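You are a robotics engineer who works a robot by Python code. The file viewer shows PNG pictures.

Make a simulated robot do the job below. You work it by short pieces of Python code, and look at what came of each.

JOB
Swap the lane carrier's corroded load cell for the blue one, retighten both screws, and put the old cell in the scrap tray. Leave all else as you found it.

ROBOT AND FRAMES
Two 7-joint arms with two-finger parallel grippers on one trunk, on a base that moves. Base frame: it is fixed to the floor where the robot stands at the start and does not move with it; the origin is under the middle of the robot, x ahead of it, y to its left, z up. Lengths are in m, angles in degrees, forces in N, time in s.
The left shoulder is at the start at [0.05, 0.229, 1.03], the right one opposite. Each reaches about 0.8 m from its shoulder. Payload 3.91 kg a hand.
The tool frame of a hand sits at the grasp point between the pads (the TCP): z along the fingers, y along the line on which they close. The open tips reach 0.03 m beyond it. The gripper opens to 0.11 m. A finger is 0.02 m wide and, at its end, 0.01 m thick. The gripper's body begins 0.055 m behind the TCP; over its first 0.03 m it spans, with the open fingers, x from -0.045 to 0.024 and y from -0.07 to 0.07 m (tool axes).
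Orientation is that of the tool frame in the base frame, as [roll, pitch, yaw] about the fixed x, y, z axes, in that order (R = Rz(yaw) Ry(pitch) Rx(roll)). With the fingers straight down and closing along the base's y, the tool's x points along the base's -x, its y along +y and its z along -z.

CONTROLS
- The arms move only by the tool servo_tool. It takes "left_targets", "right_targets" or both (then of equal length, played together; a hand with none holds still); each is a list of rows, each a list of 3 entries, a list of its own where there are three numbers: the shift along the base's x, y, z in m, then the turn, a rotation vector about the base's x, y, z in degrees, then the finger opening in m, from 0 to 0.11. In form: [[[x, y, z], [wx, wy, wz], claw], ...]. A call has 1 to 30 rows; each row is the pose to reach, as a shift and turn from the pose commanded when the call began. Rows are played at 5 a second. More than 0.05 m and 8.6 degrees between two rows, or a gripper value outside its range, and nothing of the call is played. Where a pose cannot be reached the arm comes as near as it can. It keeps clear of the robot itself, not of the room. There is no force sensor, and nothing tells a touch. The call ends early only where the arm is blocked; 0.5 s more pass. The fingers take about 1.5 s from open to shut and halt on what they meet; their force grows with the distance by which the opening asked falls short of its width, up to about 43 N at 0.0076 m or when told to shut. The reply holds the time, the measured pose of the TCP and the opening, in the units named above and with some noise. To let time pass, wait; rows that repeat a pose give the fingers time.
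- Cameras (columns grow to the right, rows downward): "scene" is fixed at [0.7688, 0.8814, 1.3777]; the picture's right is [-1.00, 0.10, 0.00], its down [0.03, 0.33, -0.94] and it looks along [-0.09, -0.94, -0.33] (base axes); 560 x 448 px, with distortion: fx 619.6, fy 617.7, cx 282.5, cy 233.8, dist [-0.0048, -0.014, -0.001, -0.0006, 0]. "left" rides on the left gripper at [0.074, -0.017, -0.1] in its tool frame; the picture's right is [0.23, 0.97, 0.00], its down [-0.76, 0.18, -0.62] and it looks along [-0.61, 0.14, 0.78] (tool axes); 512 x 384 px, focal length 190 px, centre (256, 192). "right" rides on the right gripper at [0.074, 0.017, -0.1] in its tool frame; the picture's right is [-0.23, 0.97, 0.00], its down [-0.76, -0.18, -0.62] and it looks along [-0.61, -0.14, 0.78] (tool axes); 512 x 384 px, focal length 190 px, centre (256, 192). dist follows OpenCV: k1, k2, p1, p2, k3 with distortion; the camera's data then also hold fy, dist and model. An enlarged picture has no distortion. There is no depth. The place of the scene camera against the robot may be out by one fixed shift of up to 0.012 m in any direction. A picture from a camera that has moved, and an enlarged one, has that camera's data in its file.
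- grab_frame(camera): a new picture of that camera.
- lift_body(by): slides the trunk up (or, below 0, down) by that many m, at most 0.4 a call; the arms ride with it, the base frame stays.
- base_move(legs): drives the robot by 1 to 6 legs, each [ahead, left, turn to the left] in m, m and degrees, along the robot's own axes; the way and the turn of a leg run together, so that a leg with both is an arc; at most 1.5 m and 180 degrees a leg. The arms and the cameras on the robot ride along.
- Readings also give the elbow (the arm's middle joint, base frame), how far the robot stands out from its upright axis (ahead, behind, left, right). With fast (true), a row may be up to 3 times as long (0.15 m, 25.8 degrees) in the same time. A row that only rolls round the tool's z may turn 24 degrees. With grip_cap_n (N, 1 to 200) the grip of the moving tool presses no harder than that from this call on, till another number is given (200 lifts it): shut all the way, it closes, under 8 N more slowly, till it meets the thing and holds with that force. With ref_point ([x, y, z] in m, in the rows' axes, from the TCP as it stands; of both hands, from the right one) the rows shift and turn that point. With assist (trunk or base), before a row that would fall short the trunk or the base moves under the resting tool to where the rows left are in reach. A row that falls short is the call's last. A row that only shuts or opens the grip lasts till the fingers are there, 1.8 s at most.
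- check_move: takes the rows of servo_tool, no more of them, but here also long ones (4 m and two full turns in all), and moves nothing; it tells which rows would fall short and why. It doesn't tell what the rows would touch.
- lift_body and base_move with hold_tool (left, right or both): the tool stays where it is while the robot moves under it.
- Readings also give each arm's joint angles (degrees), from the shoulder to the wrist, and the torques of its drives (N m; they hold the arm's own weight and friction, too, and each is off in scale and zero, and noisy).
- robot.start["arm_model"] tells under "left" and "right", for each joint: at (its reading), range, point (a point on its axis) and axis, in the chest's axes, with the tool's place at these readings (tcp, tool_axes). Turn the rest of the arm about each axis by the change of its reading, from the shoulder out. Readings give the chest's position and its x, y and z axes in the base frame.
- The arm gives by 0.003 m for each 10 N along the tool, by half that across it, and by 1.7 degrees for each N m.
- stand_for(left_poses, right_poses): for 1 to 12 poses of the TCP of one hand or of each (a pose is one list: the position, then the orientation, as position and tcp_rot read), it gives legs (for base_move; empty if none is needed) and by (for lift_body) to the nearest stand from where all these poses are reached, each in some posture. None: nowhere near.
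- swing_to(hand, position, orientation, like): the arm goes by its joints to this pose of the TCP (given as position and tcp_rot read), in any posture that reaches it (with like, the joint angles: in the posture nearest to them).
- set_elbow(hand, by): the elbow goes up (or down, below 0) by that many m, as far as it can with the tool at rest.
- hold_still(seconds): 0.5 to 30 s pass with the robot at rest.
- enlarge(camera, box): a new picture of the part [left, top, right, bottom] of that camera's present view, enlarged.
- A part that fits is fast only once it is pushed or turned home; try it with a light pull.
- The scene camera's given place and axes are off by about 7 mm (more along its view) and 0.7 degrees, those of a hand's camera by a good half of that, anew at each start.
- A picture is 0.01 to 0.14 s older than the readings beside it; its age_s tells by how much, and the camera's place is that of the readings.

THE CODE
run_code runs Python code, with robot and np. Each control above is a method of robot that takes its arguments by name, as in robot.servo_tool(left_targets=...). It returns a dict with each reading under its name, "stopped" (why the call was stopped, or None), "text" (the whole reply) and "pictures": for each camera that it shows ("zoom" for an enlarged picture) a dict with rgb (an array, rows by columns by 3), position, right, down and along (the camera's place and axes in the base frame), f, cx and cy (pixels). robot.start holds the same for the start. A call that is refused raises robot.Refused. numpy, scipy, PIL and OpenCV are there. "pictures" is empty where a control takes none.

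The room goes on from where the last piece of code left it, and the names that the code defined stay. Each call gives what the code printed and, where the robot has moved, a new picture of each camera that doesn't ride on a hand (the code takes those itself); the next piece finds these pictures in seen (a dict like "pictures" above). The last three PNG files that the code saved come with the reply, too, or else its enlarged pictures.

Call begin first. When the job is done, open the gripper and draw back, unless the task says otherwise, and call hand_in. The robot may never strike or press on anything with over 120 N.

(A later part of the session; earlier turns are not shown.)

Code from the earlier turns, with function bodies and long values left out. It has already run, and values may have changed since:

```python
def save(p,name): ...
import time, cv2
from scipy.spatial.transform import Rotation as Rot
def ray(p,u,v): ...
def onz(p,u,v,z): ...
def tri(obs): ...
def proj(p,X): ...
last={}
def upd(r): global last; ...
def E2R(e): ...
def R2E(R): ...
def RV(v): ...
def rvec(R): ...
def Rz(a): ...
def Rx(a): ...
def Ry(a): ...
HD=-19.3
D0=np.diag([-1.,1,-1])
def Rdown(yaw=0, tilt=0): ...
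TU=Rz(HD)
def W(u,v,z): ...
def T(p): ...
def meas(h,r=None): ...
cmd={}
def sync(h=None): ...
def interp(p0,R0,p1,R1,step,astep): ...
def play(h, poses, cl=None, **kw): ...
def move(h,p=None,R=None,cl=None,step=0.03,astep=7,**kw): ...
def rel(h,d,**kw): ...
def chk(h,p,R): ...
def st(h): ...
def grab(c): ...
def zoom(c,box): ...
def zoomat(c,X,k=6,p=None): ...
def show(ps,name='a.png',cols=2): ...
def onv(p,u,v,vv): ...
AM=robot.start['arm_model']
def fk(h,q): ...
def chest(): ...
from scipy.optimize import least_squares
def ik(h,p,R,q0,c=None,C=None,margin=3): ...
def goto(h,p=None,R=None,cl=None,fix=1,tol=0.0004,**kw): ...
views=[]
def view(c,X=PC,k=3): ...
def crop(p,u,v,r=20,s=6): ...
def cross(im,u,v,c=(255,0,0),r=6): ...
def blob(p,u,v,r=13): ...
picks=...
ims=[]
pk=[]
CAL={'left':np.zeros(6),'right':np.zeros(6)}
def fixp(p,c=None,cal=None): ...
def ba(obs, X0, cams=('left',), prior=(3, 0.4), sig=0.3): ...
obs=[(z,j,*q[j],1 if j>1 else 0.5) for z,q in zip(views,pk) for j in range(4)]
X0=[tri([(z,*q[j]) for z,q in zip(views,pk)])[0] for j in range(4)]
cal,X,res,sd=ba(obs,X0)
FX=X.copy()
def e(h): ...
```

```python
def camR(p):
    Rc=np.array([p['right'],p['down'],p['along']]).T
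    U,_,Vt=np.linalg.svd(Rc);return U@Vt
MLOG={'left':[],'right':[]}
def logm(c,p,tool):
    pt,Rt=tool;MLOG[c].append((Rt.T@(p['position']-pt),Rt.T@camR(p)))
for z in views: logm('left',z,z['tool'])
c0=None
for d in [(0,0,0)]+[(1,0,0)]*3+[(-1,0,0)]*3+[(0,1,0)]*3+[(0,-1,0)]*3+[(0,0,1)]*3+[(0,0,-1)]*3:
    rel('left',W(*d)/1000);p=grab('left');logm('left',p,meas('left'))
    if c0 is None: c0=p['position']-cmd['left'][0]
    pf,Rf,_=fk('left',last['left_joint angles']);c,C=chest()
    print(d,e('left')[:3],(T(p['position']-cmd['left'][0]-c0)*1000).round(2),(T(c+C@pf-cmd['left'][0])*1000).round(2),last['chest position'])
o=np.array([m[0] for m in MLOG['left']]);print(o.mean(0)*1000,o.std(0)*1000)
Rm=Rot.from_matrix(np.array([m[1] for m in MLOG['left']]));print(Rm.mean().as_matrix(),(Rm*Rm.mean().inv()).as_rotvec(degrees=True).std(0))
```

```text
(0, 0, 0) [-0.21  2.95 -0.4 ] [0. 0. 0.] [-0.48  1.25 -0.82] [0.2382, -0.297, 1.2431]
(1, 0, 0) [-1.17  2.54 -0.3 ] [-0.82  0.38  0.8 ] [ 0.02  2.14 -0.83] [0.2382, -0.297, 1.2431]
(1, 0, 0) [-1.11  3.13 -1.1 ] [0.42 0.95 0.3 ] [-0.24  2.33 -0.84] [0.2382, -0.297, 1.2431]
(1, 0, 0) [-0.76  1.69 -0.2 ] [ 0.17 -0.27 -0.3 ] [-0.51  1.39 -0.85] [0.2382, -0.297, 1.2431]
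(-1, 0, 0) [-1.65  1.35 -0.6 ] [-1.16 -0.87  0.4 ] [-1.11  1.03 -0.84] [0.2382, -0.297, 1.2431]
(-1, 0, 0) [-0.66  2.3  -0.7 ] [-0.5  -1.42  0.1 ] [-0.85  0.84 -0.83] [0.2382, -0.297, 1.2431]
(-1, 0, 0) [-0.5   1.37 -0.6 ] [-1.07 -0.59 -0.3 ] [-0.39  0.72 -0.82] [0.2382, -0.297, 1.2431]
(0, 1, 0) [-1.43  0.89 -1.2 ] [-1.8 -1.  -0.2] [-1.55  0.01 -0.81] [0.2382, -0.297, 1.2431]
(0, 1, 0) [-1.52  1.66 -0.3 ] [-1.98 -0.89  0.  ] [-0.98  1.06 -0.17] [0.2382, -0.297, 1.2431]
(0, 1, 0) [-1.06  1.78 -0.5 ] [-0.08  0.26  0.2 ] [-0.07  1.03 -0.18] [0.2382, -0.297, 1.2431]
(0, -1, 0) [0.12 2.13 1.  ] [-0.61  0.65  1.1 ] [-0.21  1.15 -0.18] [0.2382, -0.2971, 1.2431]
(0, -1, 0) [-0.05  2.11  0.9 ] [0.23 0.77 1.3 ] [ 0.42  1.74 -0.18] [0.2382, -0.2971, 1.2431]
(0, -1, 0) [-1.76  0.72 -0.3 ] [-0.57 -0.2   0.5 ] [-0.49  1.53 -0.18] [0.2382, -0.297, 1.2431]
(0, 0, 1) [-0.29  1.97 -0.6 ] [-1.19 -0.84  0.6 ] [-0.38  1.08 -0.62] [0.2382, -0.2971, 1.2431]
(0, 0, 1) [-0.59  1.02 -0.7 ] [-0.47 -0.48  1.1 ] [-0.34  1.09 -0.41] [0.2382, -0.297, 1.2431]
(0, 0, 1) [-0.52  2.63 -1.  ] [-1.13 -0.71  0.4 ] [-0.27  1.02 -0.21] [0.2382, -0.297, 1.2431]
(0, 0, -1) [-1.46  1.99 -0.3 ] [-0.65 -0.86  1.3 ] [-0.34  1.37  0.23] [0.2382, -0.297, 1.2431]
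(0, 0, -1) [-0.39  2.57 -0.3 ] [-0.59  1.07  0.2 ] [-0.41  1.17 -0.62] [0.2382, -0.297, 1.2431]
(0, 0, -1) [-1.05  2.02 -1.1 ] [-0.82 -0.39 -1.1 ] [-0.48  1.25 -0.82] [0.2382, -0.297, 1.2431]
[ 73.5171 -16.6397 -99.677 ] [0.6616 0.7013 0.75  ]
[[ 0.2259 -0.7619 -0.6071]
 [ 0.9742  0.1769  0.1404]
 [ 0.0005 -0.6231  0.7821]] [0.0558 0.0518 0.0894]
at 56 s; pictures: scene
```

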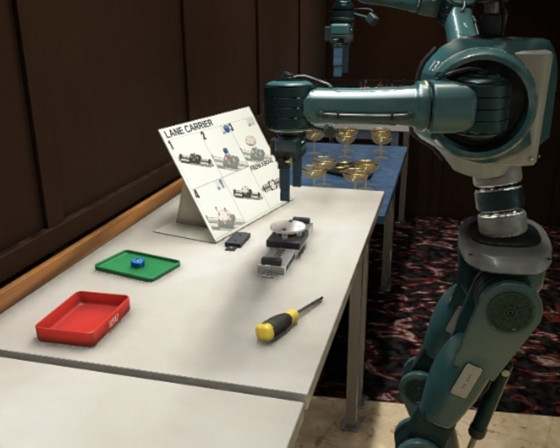

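```python
cmd['left']=(cmd['left'][0]+W(-0.7,1.8,-0.4)/1000,cmd['left'][1])
ELOG={'left':[],'right':[]}
def mv(h,p=None,R=None,cl=None,astep=8.4,**kw):
    ok=move(h,p,R,cl,astep=astep,**kw)
    if ok: ELOG[h].append(e(h))
    return ok
def debias(h,n=6):
    E=np.array(ELOG[h][-n:]);m=E.mean(0);print('debias',h,len(E),m.round(2),E.std(0).round(2))
    cmd[h]=(cmd[h][0]+W(*m[:3])/1000,RV(W(*m[3:]))@cmd[h][1]);ELOG[h].clear()
mv('left',W(0.70,0.10,1.05),Rdown(0));st('left')
d1=view('left',W(0.68,0.11,0.875),1.8)
mv('left',W(0.68,0.11,1.02),Rdown(65));st('left')
d2=view('left',W(0.68,0.11,0.875),1.8)
show([d1['full'],d1,d2['full'],d2])
```

```text
left T [0.6992 0.1    1.0502] err mm [-0.7121  0.28    0.2   ] rot err [-0.22 -0.03 -0.2 ] gap 0.1102 q [91.5, 71.2, -92.9, 121.1, -90.4, 88.3, -130.4]
left T [0.6804 0.1099 1.0205] err mm [ 0.3588 -0.2683  0.5   ] rot err [ 0.15 -0.28  0.2 ] gap 0.1102 q [85.3, 75.0, -92.0, 124.2, -94.9, 85.3, -65.5]
at 61 s; pictures: scene, a.png
```

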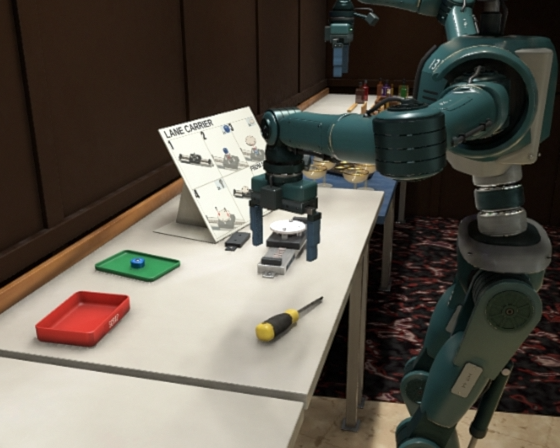

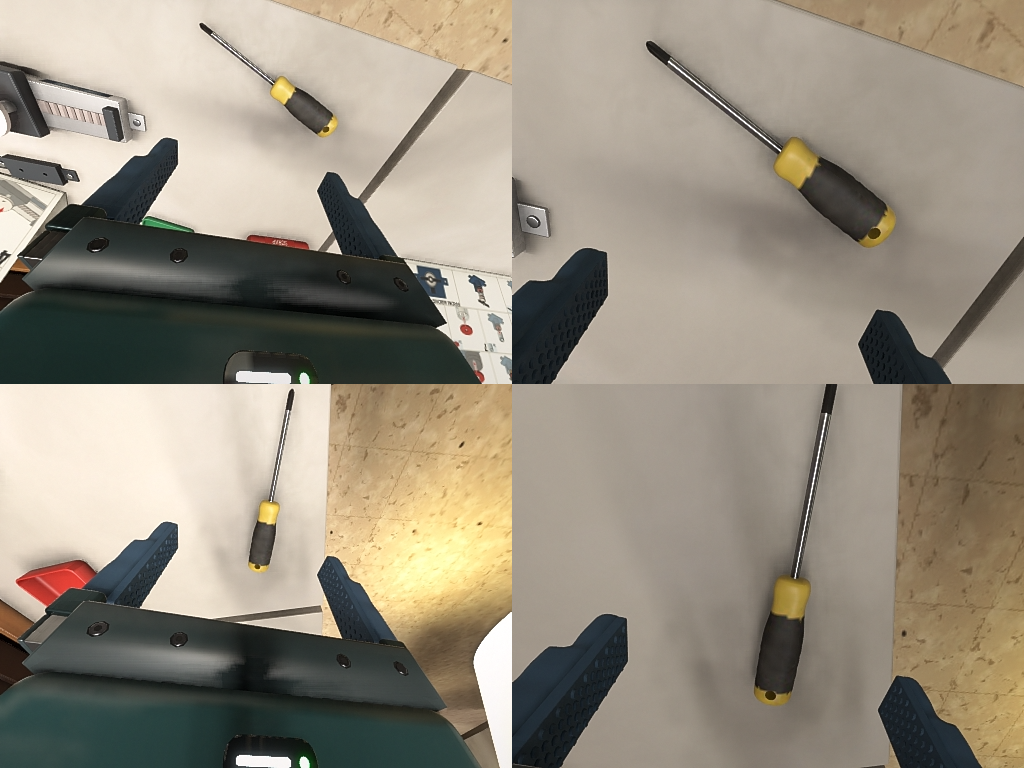

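```python
def F(p,c=None): return fixp(p,c)
f1,f2=F(d1),F(d2);f2f=F(d2['full'],'left')
def TT(obs):
    X,er=tri(obs);print(T(X),(np.array(er)*1000).round(2));return X
DTIP=TT([(f1,135,41),(f2f,292,5)])
DJ=TT([(f1,269,149),(f2,284,195)])
DH=TT([(f1,363,233),(f2,258,311)])
TT([(f1,157,60),(f2,315,29)])
TT([(f1,297,174),(f2,277,232)])
TT([(f1,377,239),(f2,258,323)])
TT([(F(views[2]),132,360),(F(views[1]),337,367)])
TT([(F(views[2]),192,371),(F(views[1]),404,338)])
for q0 in ([95,10,95,86,85,-86,100],[95,10,95,86,-95,86,-80],[-5,118,19,96,120,-98,15],[60,40,70,90,90,-90,0]):
    print(ik('right',W(0.752,-0.23,1.08),Rdown(0),np.array(q0,float)))
```

```text
[0.623  0.0158 0.8556] [0.46 0.46]
[0.6593 0.1152 0.8732] [0.19 0.19]
[0.695  0.2005 0.8874] [0.44 0.44]
[0.6288 0.0314 0.8622] [0.79 0.79]
[0.6686 0.1383 0.8804] [0.46 0.46]
[0.6976 0.2145 0.8854] [0.24 0.24]
[ 0.858  -0.2643  0.8992] [0.81 0.81]
[ 0.8818 -0.2306  0.8768] [0.81 0.81]
(array([  80.769 ,  -20.    ,  144.    ,    5.    ,  161.    , -112.    ,
         12.9501]), np.float64(288.29479500523917), array([ 0.5132, -0.5336,  1.1821]))
(array([  91.2322,  -20.    ,  144.    ,    5.    ,   47.2442,  112.    ,
       -160.9483]), np.float64(139.521922927834), array([ 0.5195, -0.5358,  1.2356]))
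(array([-63.    , 144.    ,  64.6192, 115.6596, 105.0998, -57.1204,
        73.1055]), np.float64(71.46740276525392), array([ 0.378 , -0.7644,  1.3565]))
(array([  72.4681,   15.938 ,  -64.4414,   98.1666,   75.0704, -112.    ,
         75.6714]), np.float64(0.00029212949230605966), array([ 0.4624, -0.688 ,  1.1624]))
at 61 s; pictures: none, as the robot has not moved
```

```python
rng=np.random.default_rng(0)
def allik(h,p,R,n=25,**kw):
    rg=np.array(AM[h]['range']);out=[]
    for i in range(n):
        q,er,el=ik(h,p,R,rng.uniform(rg[:,0],rg[:,1]),**kw)
        if er<0.5: out.append((q,el))
    out.sort(key=lambda x:-x[1][2])
    for q,el in out: print(q.round(0),T(el).round(3))
    return out
o=allik('right',W(0.752,-0.23,1.08),Rdown(0),40)
```

```text
[ 134.    1. -140.   98.  142.  -50.   56.] [ 0.607 -0.423  1.449]
[ 112.   17. -112.   98.  -71.   73. -106.] [ 0.655 -0.503  1.351]
[ 110.   18. -109.   98.  -73.   75. -105.] [ 0.658 -0.507  1.34 ]
[ 107.   19. -105.   98.  -76.   78. -104.] [ 0.661 -0.511  1.326]
[100.  20. -98.  98.  99. -84.  77.] [ 0.666 -0.517  1.296]
[ 93.  21. -89.  98.  93. -92.  78.] [ 0.669 -0.519  1.259]
[  90.   20.  -86.   98.  -89.   94. -102.] [ 0.67  -0.518  1.247]
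[  86.   20.  -81.   98.  -92.   98. -102.] [ 0.67  -0.516  1.229]
[  76.   17.  -69.   98.   78. -108.   77.] [ 0.666 -0.503  1.179]
[  72.   16.  -64.   98.   75. -112.   76.] [ 0.664 -0.497  1.162]
[  72.   16.  -64.   98.   75. -112.   76.] [ 0.664 -0.497  1.162]
[  72.   16.  -64.   98.   75. -112.   76.] [ 0.664 -0.497  1.162]
[  72.   16.  -64.   98.   75. -112.   76.] [ 0.664 -0.497  1.162]
[  72.   16.  -64.   98.   75. -112.   76.] [ 0.664 -0.497  1.162]
[  72.   16.  -64.   98.   75. -112.   76.] [ 0.664 -0.497  1.162]
at 61 s; pictures: none, as the robot has not moved
```

```python
p=W(0.68,-0.5,1.22);R=Rdown(0)
q,er,el=ik('right',p,R,np.array([110,50,-100,110,100,-95,90.]));print(q,er,T(el))
r=upd(robot.swing_to(hand='right',position=p.tolist(),orientation=R2E(R).tolist(),like=q.tolist()))
cmd['right']=(p,R);st('right');st('left')
print(chk('right',W(0.76,-0.228,1.06),Rdown(0)))
```

```text
[ 118.3734   68.3166  -90.271   116.2953  111.7162 -108.3253   51.6752] 6.944018256442027e-05 [ 0.4902 -0.71    1.3086]
right T [ 0.6802 -0.4999  1.2196] err mm [ 0.2725  0.0503 -0.4   ] rot err [ 0.13  0.06 -0.1 ] gap 0.1098 q [112.2, 68.8, -84.4, 117.0, 110.2, -109.3, 52.4]
left T [0.68   0.1107 1.0195] err mm [ 0.2588  0.6317 -0.5   ] rot err [ 0.07 -0.21 -0.  ] gap 0.1102 q [83.2, 74.9, -91.3, 124.0, -96.0, 84.6, -65.7]
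every row is in reach
at 65 s; pictures: scene
```

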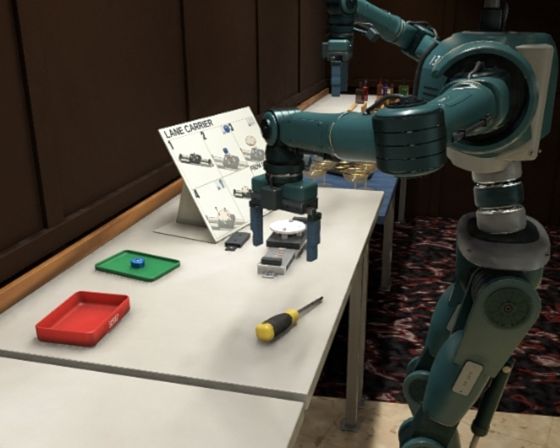

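```python
PC=W(0.7524,-0.2287,0.922)
mv('right',W(0.74,-0.26,1.12),Rdown(0));
rviews=[]
def lookpose(yaw,tilt,dist,roll=0):
    R=Rz(HD)@Ry(-tilt)@Rx(roll)@Rz(yaw)@D0
    return PC-R[:,2]*dist,R
for yaw,tilt,roll,dist in [(0,0,0,0.14),(-80,0,0,0.085),(0,0,0,0.085),(90,0,0,0.085),(180,0,0,0.085),(180,25,0,0.13),(90,0,25,0.13),(0,30,0,0.12)]:
    p,R=lookpose(yaw,tilt,dist,roll)
    ok=mv('right',p,R);st('right')
    if not ok: break
    z=view('right',PC,k=3.2 if dist>0.1 else 2.8);rviews.append(z);logm('right',z,z['tool'])
show(rviews[:4],'a.png');show(rviews[4:],'b.png')
```

```text
right T [ 0.7533 -0.228   1.0623] err mm [1.0728 0.3263 0.3   ] rot err [ 0.13  0.06 -0.1 ] gap 0.1098 q [94.6, 20.2, -95.2, 98.3, 94.0, -85.7, 78.0]
right T [ 0.7539 -0.2293  1.0069] err mm [ 1.1728 -1.0737 -0.1   ] rot err [ 0.21  0.07 -0.3 ] gap 0.1098 q [90.2, 19.4, -100.7, 96.9, 89.2, -79.4, 158.0]
right T [ 0.7521 -0.2292  1.0067] err mm [-0.4272 -0.3737 -0.3   ] rot err [0.07 0.19 0.3 ] gap 0.1098 q [89.1, 19.6, -99.9, 97.2, 87.9, -79.9, 77.8]
right T [ 0.7524 -0.2294  1.0067] err mm [-0.2272 -0.6737 -0.3   ] rot err [ 0.09 -0.03  0.1 ] gap 0.1098 q [89.7, 19.5, -100.5, 97.3, 88.4, -79.4, -12.0]
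right T [ 0.7528 -0.2295  1.008 ] err mm [ 0.0728 -0.8737  1.    ] rot err [0.03 0.09 0.  ] gap 0.1098 q [89.2, 19.3, -100.8, 96.9, 87.9, -79.1, -101.9]
right T [ 0.6968 -0.2309  1.0404] err mm [-1.3744 -1.8323  0.58  ] rot err [ 0.12 -0.47  0.13] gap 0.1098 q [95.6, 20.0, -105.5, 124.9, 61.8, -83.2, -70.7]
right T [ 0.7519 -0.2831  1.0387] err mm [-0.2686  0.6791 -1.12  ] rot err [ 0.06 -0.12 -0.04] gap 0.1098 q [79.4, 43.5, -86.8, 108.8, 92.6, -66.1, -27.2]
right T [ 0.692  -0.2279  1.025 ] err mm [-0.0991  0.8954 -0.923 ] rot err [ 0.13 -0.15 -0.2 ] gap 0.1098 q [71.1, 21.4, -89.4, 126.7, 42.2, -102.0, 100.2]
at 86 s; pictures: scene, a.png, b.png
```

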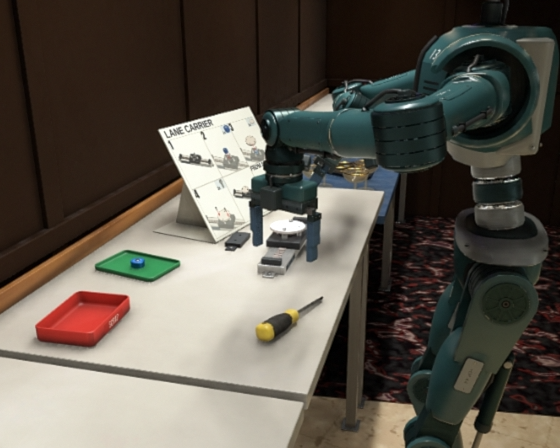

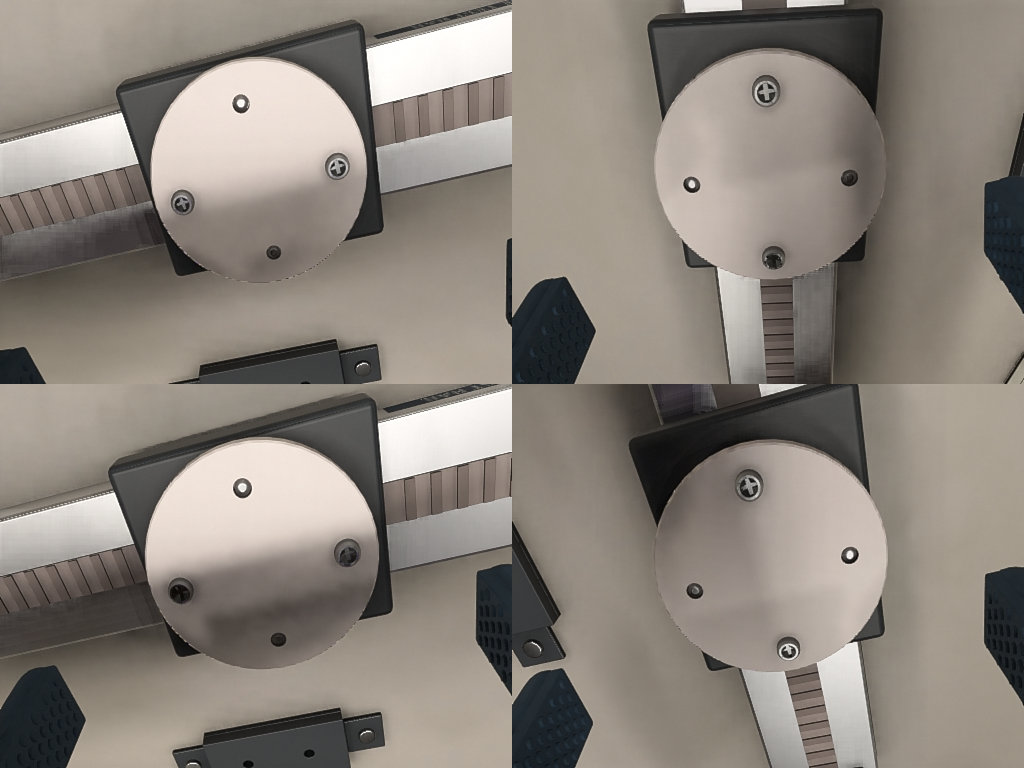

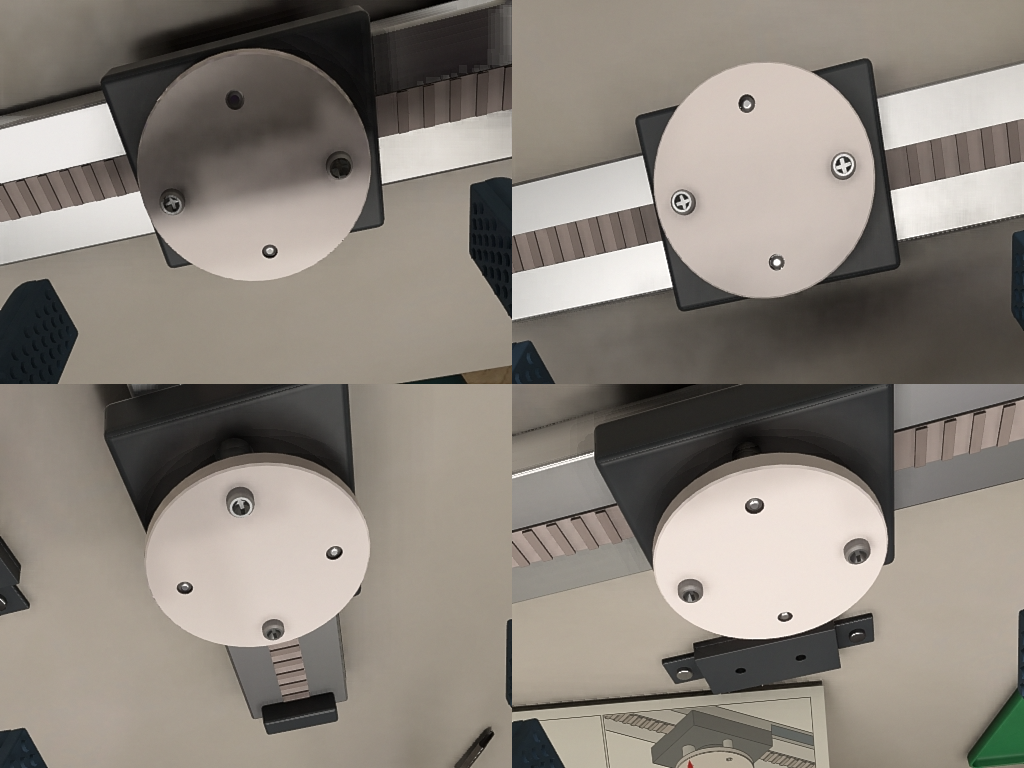

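```python
rpicks=[[(182,203),(338,167),(241,103),(273,252)],
[(261,259),(254,92),(179,184),(337,178)],
[(181,209),(347,171),(242,104),(279,255)],
[(237,102),(277,266),(338,171),(183,207)],
[(340,168),(172,204),(270,251),(235,100)],
[(331,165),(170,203),(265,262),(235,103)],
[(240,122),(274,249),(334,168),(184,204)],
[(178,211),(344,172),(242,122),(273,232)]]
rpk=[];ims=[]
for z,pp in zip(rviews,rpicks):
    q=list(pp)
    for j in (2,3):
        u,v,_=blob(z,*pp[j]);q[j]=(u,v)
    rpk.append(q)
for j in range(4):
    for z,q in zip(rviews,rpk): ims.append(cross(crop(z,*q[j],r=16,s=4),64,64))
show(ims,'a.png',8)
obs=[(z,j,*q[j],1 if j>1 else 0.5) for z,q in zip(views+rviews,pk+rpk) for j in range(4)]
cal,X,res,sd=ba(obs,FX,cams=('left','right'),sig=0.5)
print(cal,sd);print([T(x) for x in X]);print(res.reshape(-1,8).round(2))
```

```text
[[ 0.7565 -0.6619  0.7441  0.1475  0.422  -0.5915]
 [-2.3295  1.3454  2.2819 -0.2566  0.5015  0.2694]] [0.8796 0.7778 1.4932 0.2373 0.2708 0.2441 0.8765 0.8402 1.6575 0.2219
 0.2561 0.2708 0.3056 0.3532 0.7089 0.3159 0.3329 0.7234 0.2206 0.1817
 0.4934 0.2604 0.206  0.4968]
[array([ 0.7523, -0.2581,  0.9256]), array([ 0.7526, -0.1978,  0.9258]), array([ 0.7243, -0.2279,  0.9224]), array([ 0.7806, -0.2282,  0.9226])]
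[[ 0.15 -0.04  0.27 -0.04  0.62 -0.43  0.57 -0.14]
 [ 0.26 -0.35  0.34 -0.01  0.84 -0.44  0.55 -0.52]
 [-0.04  0.31 -0.29 -0.01 -0.07  0.31 -0.24  0.44]
 [-0.1   0.64 -0.06  0.66 -0.33  0.99 -0.18  1.06]
 [-0.4   0.03 -0.33 -0.14 -0.8  -0.17 -0.6  -0.25]
 [ 0.23 -0.15  0.1  -0.44  0.22 -0.82  0.58 -0.8 ]
 [-0.38  0.14 -0.13  0.12 -0.57  0.1  -0.38  0.3 ]
 [ 0.04  0.39 -0.15  0.2   0.    0.52  0.12  0.37]
 [ 0.06  0.33 -0.3   0.38 -0.07  0.78 -0.36  0.31]
 [-0.66 -0.52 -0.26 -0.31 -0.45 -0.74 -1.07 -0.48]
 [-0.03 -0.31 -0.39 -0.27 -0.3  -0.65 -0.31 -0.92]
 [ 0.18  0.2   0.24  0.53  0.75  0.88  0.63  0.81]
 [ 0.52 -0.27  0.4  -0.27  1.36 -0.29  0.74 -0.36]
 [-0.08 -0.35 -0.3  -0.35 -0.39 -0.6  -0.33 -0.44]
 [ 0.1   0.09  0.14  0.05 -0.07  0.56 -0.09  0.54]]
at 86 s; pictures: a.png
```

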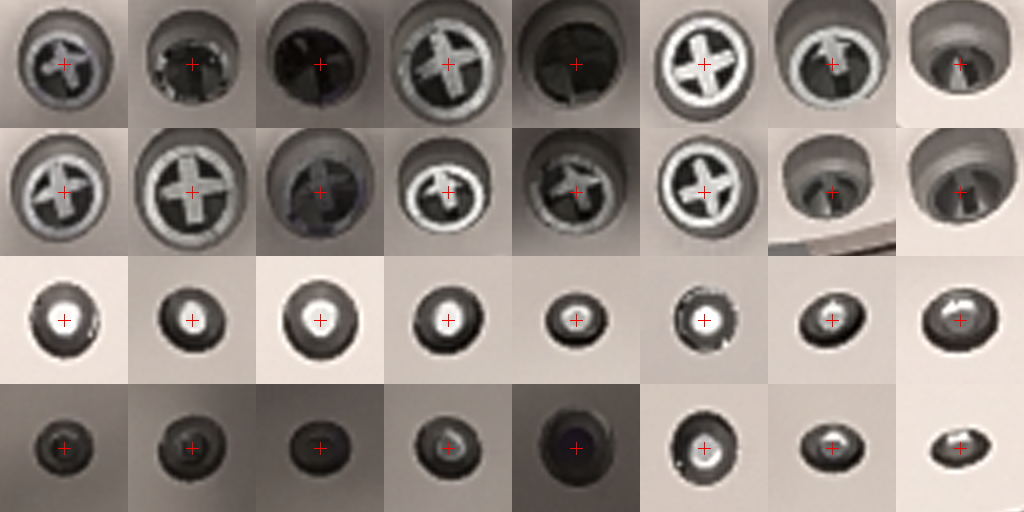

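```python
CAL['left']=cal[0].copy();CAL['right']=cal[1].copy();FX=X.copy();OBS0=obs
mv('right',W(0.80,-0.36,1.12),Rdown(0,45));st('right')
p=grab('right');show([np.rot90(p['rgb'],2)],'a.png')
sg=p
print(proj(p,W(0.96,-0.36,0.98)))
```

```text
right T [ 0.7998 -0.3602  1.1212] err mm [-0.2556 -0.1201  1.2   ] rot err [ 0.13 -0.05  0.04] gap 0.1098 q [81.1, 49.3, -82.2, 128.7, 41.9, -85.2, 79.1]
[256.6321 112.1828]
at 88 s; pictures: scene, a.png
```

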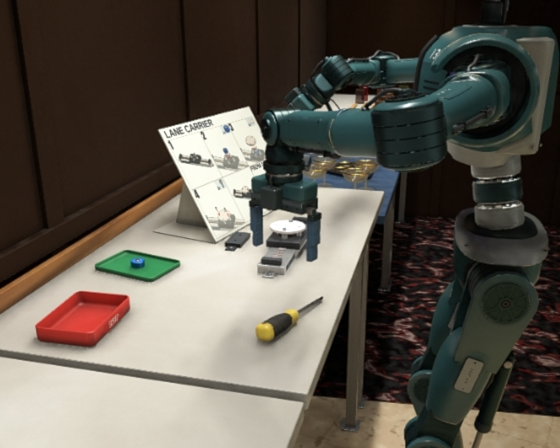

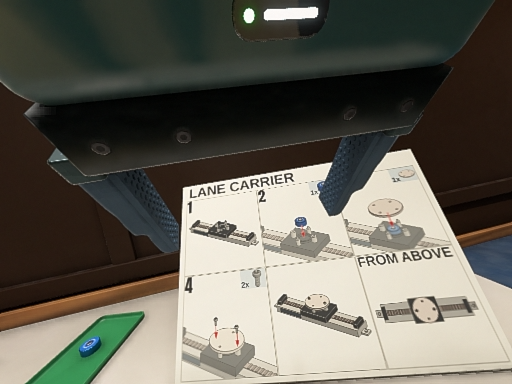

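```python
def rb(l,t,r,b): return [512-r,384-b,512-l,384-t]
zs=[zoom('right',rb(*b)) for b in [(180,200,266,264),(260,200,346,264),(350,190,436,254),(185,312,271,376),(215,262,301,326),(372,270,486,355)]]
show([np.rot90(z['rgb'],2) for z in zs[:4]],'a.png');show([np.rot90(z['rgb'],2) for z in zs[4:]],'b.png')
```

```text
at 88 s; pictures: a.png, b.png
```

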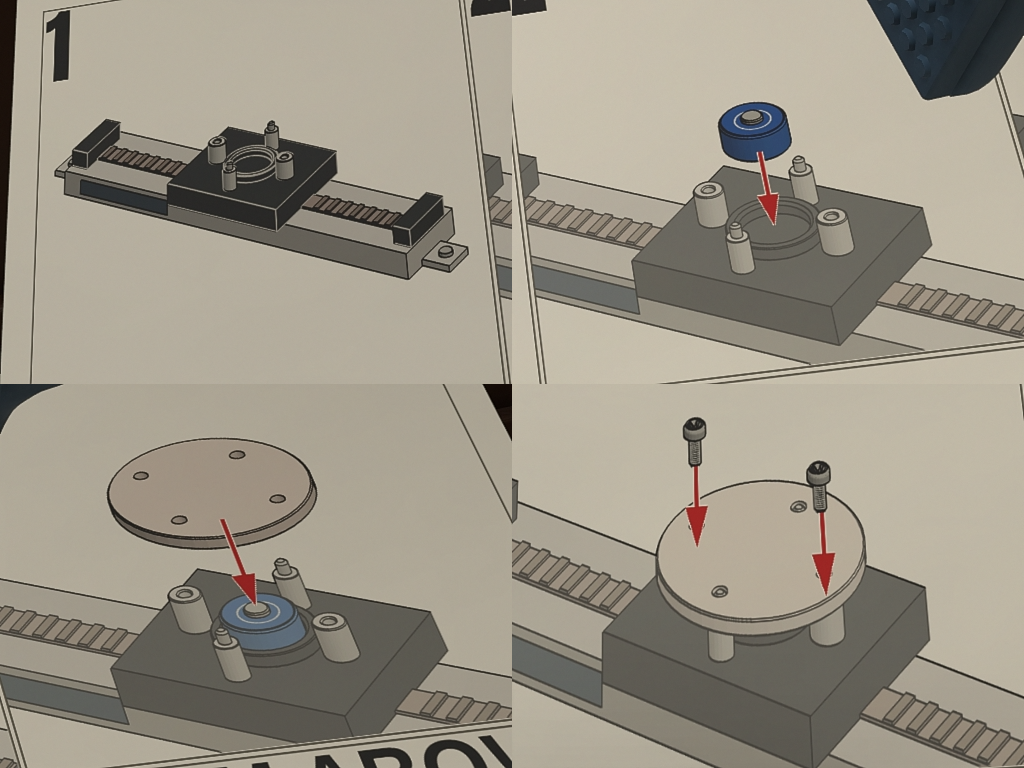

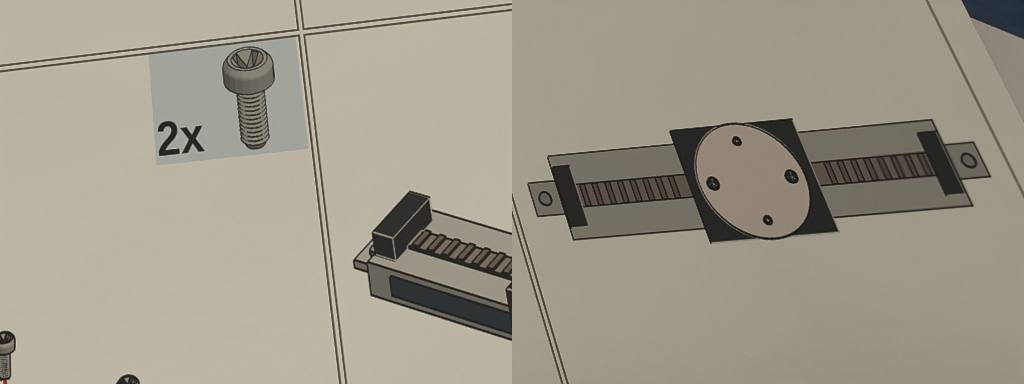

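```python
BK=W(0.875,-0.25,0.875)
bv=[]
mv('right',W(0.80,-0.28,1.05),Rdown(0,10))
for p,R in [(W(0.86,-0.25,0.98),Rdown(0,0)),(W(0.85,-0.25,0.99),Rdown(60,10)),(W(0.85,-0.25,0.99),Rdown(-60,10))]:
    mv('right',p,R);st('right');z=view('right',BK,4);bv.append(z);logm('right',z,z['tool'])
show(bv)
```

```text
right T [ 0.8597 -0.2502  0.9806] err mm [-0.3402 -0.1074  0.6   ] rot err [ 0.06 -0.13 -0.1 ] gap 0.1098 q [74.9, 13.6, -82.7, 68.3, 75.0, -88.0, 54.3]
right T [ 0.8496 -0.2498  0.9906] err mm [-0.3022  0.2875  0.6   ] rot err [ 0.14 -0.01 -0.08] gap 0.1098 q [75.6, 21.7, -84.4, 80.7, 77.1, -77.9, -1.4]
right T [ 0.8489 -0.2485  0.9894] err mm [-0.5022  1.7875 -0.6   ] rot err [ 0.12 -0.08 -0.28] gap 0.1098 q [71.5, 11.5, -78.1, 73.7, 61.6, -97.3, 119.6]
at 96 s; pictures: scene, a.png
```

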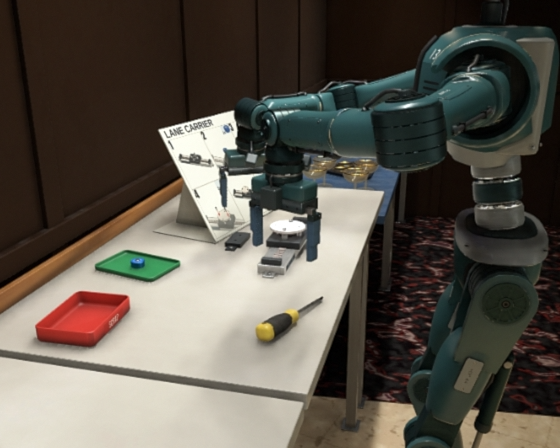

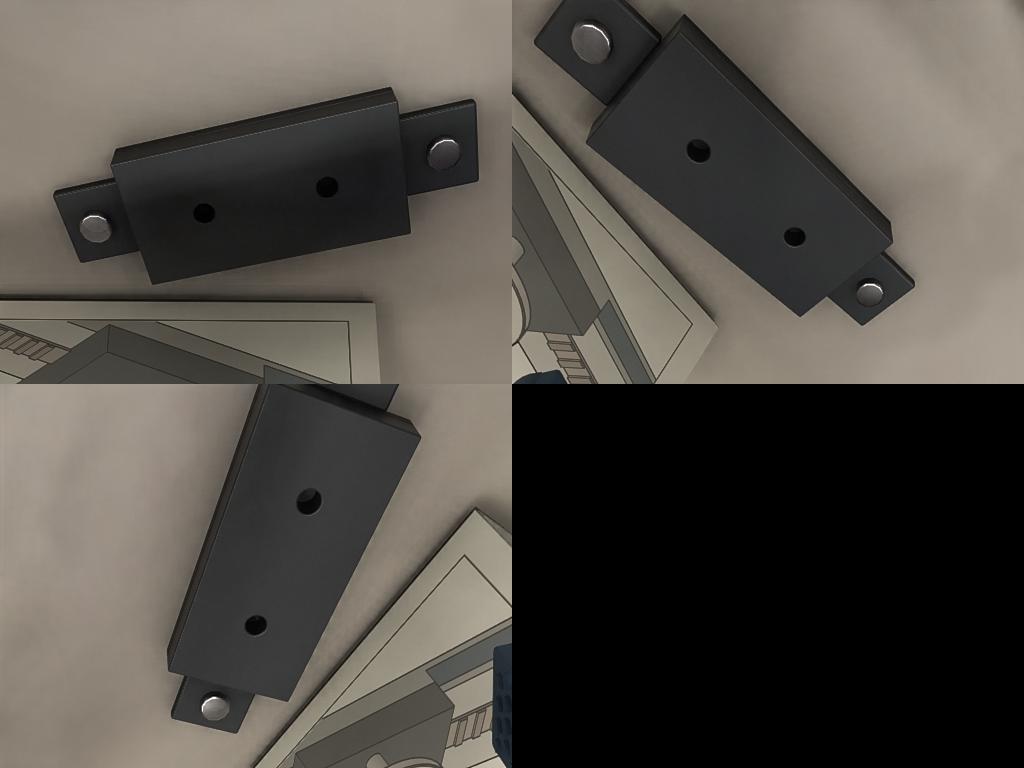

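```python
bp=[[(204,213),(327,187)],[(186,151),(283,236)],[(255,241),(309,117)]]
HB=[]
for j in range(2):
    ob=[]
    for z,q in zip(bv,bp):
        u,v,el=blob(z,*q[j],r=17);ob.append((F(z),u,v));print((round(u,1),round(v,1)),np.array(el)/z['f']*np.dot(BK-z['position'],z['along'])*1000)
    HB.append(TT(ob))
TT([(F(bv[0]),410,233),(F(bv[1]),289,316),(F(bv[2]),421,53)])
TT([(F(bv[0]),153,283),(F(bv[1]),75,141),(F(bv[2]),288,317)])
print('tab');TT([(F(bv[0]),478,180),(F(bv[1]),351,325)])
print('sign');TT([(F(bv[0]),376,303),(F(bv[1]),206,327),(F(bv[2]),476,126)])
mv('right',W(0.72,-0.42,1.15),Rdown(0));debias('right',12)
ax=T(DH)-T(DTIP);DYAW=np.degrees(np.arctan2(ax[1],ax[0]));print(DYAW)
dirv=np.array([np.cos(np.radians(DYAW)),np.sin(np.radians(DYAW)),0])
G=T(DJ)+dirv*0.012
mv('left',W(G[0],G[1],1.0),Rdown(160));
mv('left',W(G[0],G[1],0.94),Rdown(DYAW+180),cl=0.07);st('left')
d3=view('left',W(*G)+W(*dirv)*0.03,2)
show([d3['full'],d3])
```

```text
(203.8, 212.9) [5.6165 6.2158]
(186.1, 150.5) [6.2997 7.0454]
(255.5, 240.8) [5.3574 6.1015]
[ 0.882  -0.268   0.8736] [0.18 0.22 0.09]
(326.7, 186.9) [5.9022 6.4844]
(282.2, 236.4) [5.4246 5.9783]
(308.7, 117.0) [6.5543 7.6262]
[ 0.8825 -0.2316  0.8733] [0.24 0.02 0.23]
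[ 0.9023 -0.2099  0.874 ] [0.22 0.57 0.68]
[ 0.9012 -0.2899  0.8736] [0.39 0.13 0.3 ]
tab
[ 0.8944 -0.187   0.8646] [0.2 0.2]
sign
[ 0.9287 -0.2229  0.8678] [0.65 0.53 0.78]
debias right 12 [-0.31 -0.11  0.02  0.08 -0.05  0.01] [0.61 0.95 0.76 0.11 0.14 0.17]
68.71377779522946
left T [0.6648 0.1274 0.9398] err mm [ 1.3519  0.5408 -0.2   ] rot err [-0.09  0.21 -0.11] gap 0.0701 q [64.6, 75.6, -89.3, 120.4, -107.8, 72.8, 115.9]
at 104 s; pictures: scene, a.png
```

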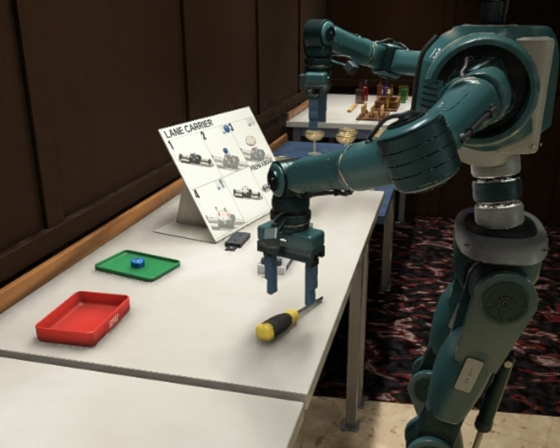

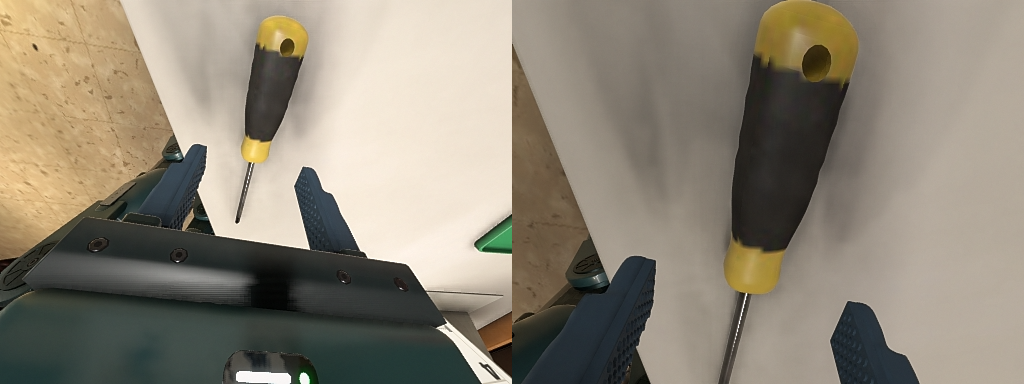

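```python
def ortho(p,O,ex,ey,w,h,res):
    # image plane through O; columns along ex, rows along ey; res m/px
    xs=(np.arange(w)-w/2)*res;ys=(np.arange(h)-h/2)*res
    X=O[None,None]+xs[None,:,None]*ex+ys[:,None,None]*ey
    d=X-p['position'];z=d@p['along']
    u=p['cx']+p['f']*(d@p['right'])/z;v=p['cy']+p.get('fy',p['f'])*(d@p['down'])/z
    return cv2.remap(np.asarray(p['rgb']).astype('uint8'),u.astype('float32'),v.astype('float32'),cv2.INTER_CUBIC)
def grid(im,step,c=(0,255,255),a=0.35):
    im=np.ascontiguousarray(im);o=im.copy();h,w=im.shape[:2]
    for k in range(-50,51):
        col=(255,0,0) if k==0 else c
        x=int(round(w/2+k*step));y=int(round(h/2+k*step))
        cv2.line(o,(x,0),(x,h),col,1);cv2.line(o,(0,y),(w,y),col,1)
    return cv2.addWeighted(o,a,im,1-a,0)
f1,f2,f3=F(d1),F(d2),F(d3);f2f=F(d2['full'],'left');f3f=F(d3['full'],'left')
DTIP=TT([(f1,135,41),(f2f,292,5),(f3f,237,223)])
DJ=TT([(f1,269,149),(f2,284,195),(f3,231,291)])
DH=TT([(f1,363,233),(f2,258,311),(f3,304,63)])
ex=W(*dirv);ey=np.cross([0,0,-1],ex)
O=W(G[0],G[1],0.876)
show([grid(ortho(f,O,ex,ey,1000,240,0.00025),40) for f in (f1,f2,f3)],'a.png',1)
sc=zoom('scene',[245,275,338,350]);show([sc],'b.png')
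```

```text
[0.6257 0.0179 0.8681] [1.62 0.78 1.22]
[0.6594 0.1136 0.8801] [0.78 0.51 0.35]
[0.6939 0.1965 0.8934] [1.03 0.91 1.11]
at 104 s; pictures: a.png, b.png
```

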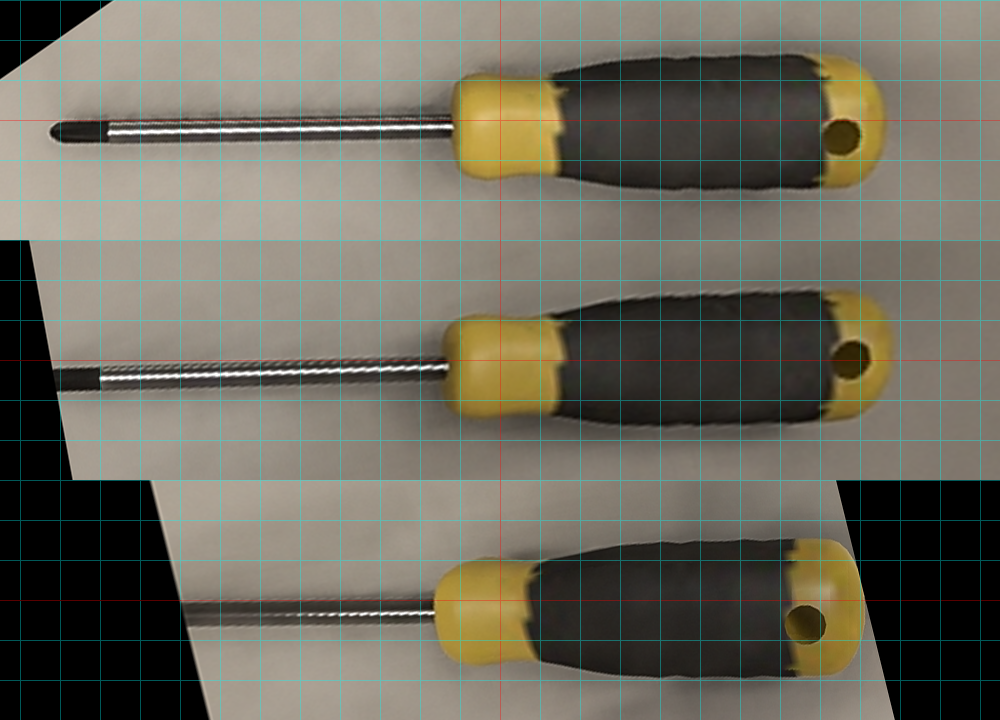

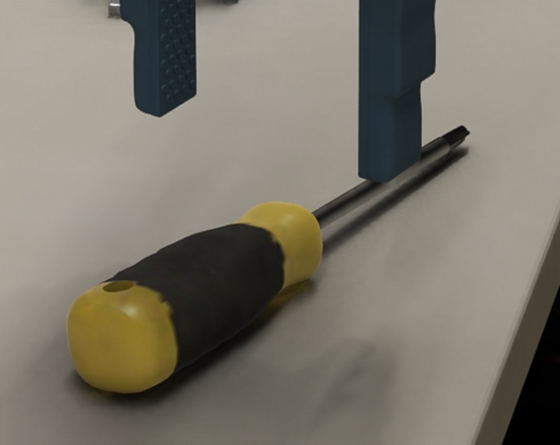

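```python
DYAW=69.6
Gw=O+ey*0.0016+ex*0.003
DPICK=(np.array([Gw[0],Gw[1],0.895]),Rdown(DYAW+180))
mv('left',DPICK[0]+[0,0,0.02],DPICK[1],cl=0.05,step=0.01)
mv('left',DPICK[0],step=0.005);st('left')
g0=view('left',DPICK[0]-[0,0,0.018],2.2)
mv('left',cl=0.0,grip_cap_n=200);upd(robot.hold_still(seconds=0.5));st('left')
g1=view('left',DPICK[0]-[0,0,0.018],2.2)
sc=zoom('scene',[245,275,338,350])
show([g0,g1,g1['full'],sc])
```

```text
left T [0.6653 0.1288 0.8934] err mm [-0.815   0.5034 -1.6   ] rot err [-0.17  0.27 -0.  ] gap 0.0497 q [64.3, 72.6, -96.2, 115.6, -111.2, 66.2, 117.3]
left T [0.6656 0.1287 0.8934] err mm [-0.615   0.3034 -1.6   ] rot err [-0.17  0.27 -0.  ] gap 0.0263 q [64.3, 72.6, -96.2, 115.6, -111.2, 66.2, 117.3]
at 107 s; pictures: scene, a.png
```

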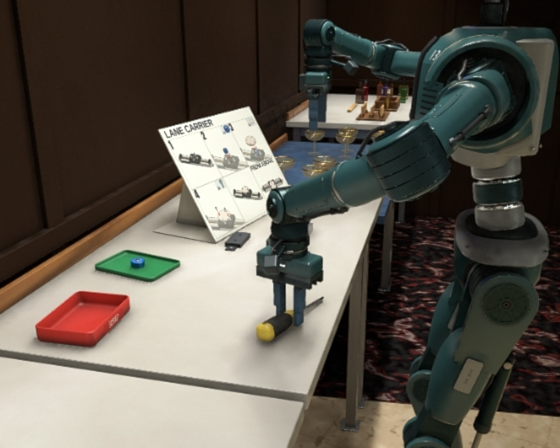

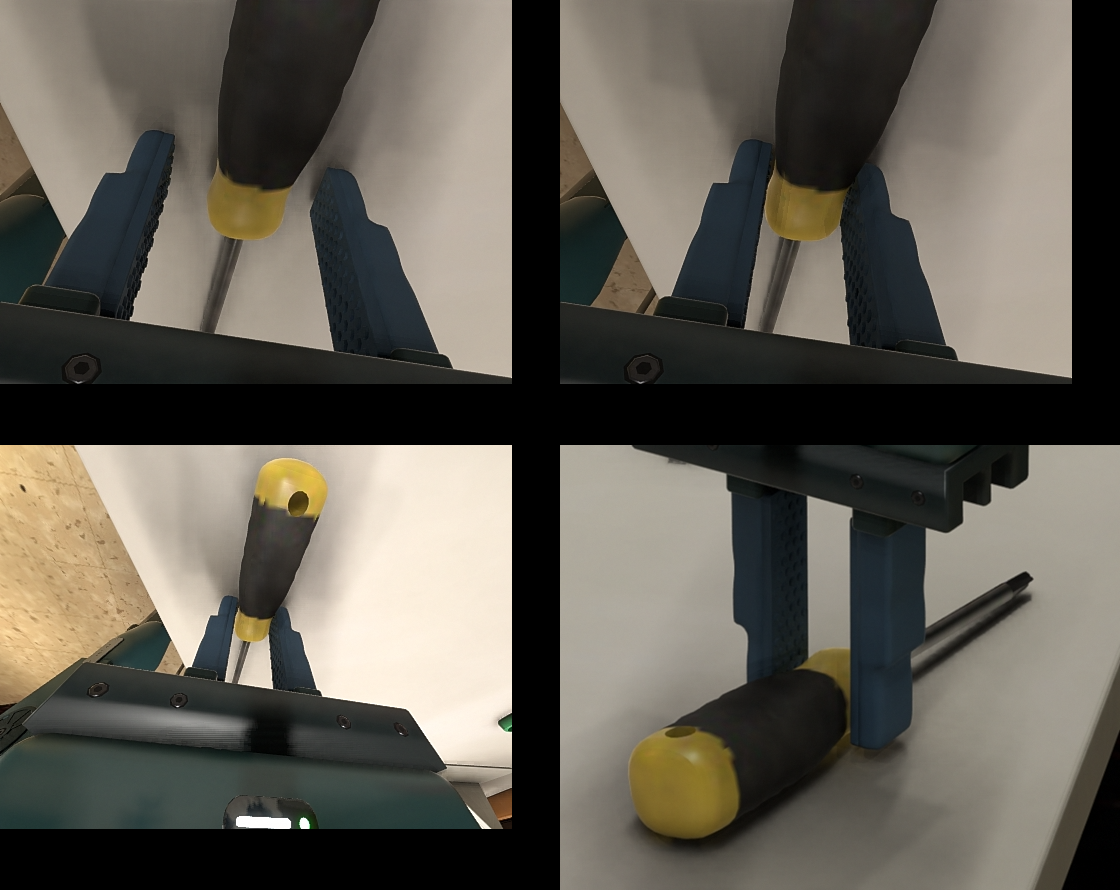

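```python
mv('left',DPICK[0]+[0,0,0.03],step=0.006)
mv('left',DPICK[0]+[0,0,0.16],step=0.02);st('left')
g2=grab('left')
HP=W(0.70,-0.16,1.10)
RL=Rz(HD)@Rx(-45)@Rz(90)@D0
RR=Rz(HD)@Rx(45)@D0
print(TU.T@RL,TU.T@RR)
PR=HP+RL@np.array([0.045,0,0.018])
print(ik('left',HP,RL,np.array([80,40,-90,110,-90,50,0.])))
print(ik('right',PR,RR,np.array(last['right_joint angles'])))
print(ik('right',PR-RR[:,2]*0.1,RR,np.array(last['right_joint angles'])))
show([g1['full'],g2])
```

```text
left T [0.6664 0.1287 1.0547] err mm [ 0.185   0.0034 -0.3   ] rot err [-0.17  0.27 -0.  ] gap 0.0263 q [78.5, 80.2, -81.3, 126.2, -92.8, 89.0, 115.4]
[[-0.     -1.     -0.    ]
 [-0.7071  0.     -0.7071]
 [ 0.7071 -0.     -0.7071]] [[-1.     -0.      0.    ]
 [ 0.      0.7071  0.7071]
 [ 0.      0.7071 -0.7071]]
(array([ 78.9415,  49.4876, -82.8233, 121.1719, -79.3718,  50.5535,
       -25.0229]), np.float64(8.481555033683858e-05), array([0.6334, 0.0443, 1.2231]))
(array([ 66.1351,  39.2164, -64.5331, 119.8705,  90.2756, -63.7635,
        73.9597]), np.float64(7.854611592232918e-05), array([ 0.3701, -0.7776,  1.1681]))
(array([ 73.6431,  51.0362, -58.0423, 121.2576, 107.6066, -69.5884,
        67.8857]), np.float64(6.741866934035126e-05), array([ 0.3251, -0.8131,  1.2136]))
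at 110 s; pictures: scene, a.png
```

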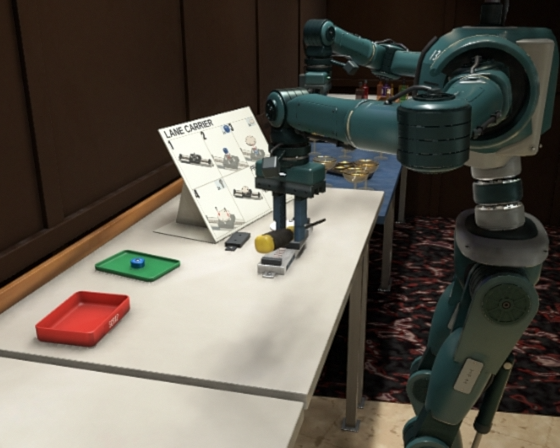

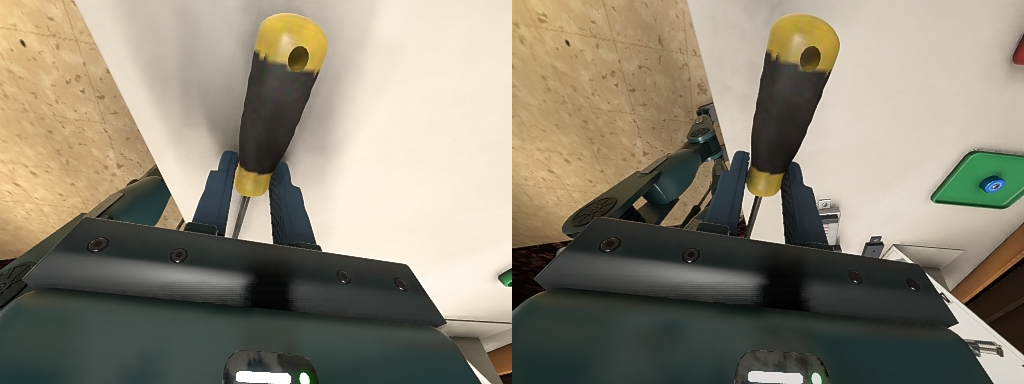

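```python
mv('left',W(0.69,0.05,1.10),Rdown(170))
mv('left',W(0.70,-0.03,1.10),Rdown(90))
mv('left',HP,RL);st('left')
mv('right',PR-RR[:,2]*0.11,RR,cl=0.06);st('right')
h1=view('right',HP+RL[:,2]*0.018,2.0);h2=grab('left')
show([h1['full'],h1,h2,zoom('scene',[200,60,400,220])])
```

```text
left T [ 0.7004 -0.1587  1.0999] err mm [ 0.8216  1.0682 -0.1   ] rot err [-0.07 -0.2   0.31] gap 0.0263 q [67.6, 47.9, -70.5, 121.5, -85.2, 57.5, -23.4]
right T [ 0.7019 -0.2822  1.1962] err mm [ 1.8533 -0.4771 -0.6736] rot err [0.16 0.16 0.2 ] gap 0.0601 q [74.9, 52.6, -58.9, 121.0, 109.7, -69.4, 66.3]
at 119 s; pictures: scene, a.png
```

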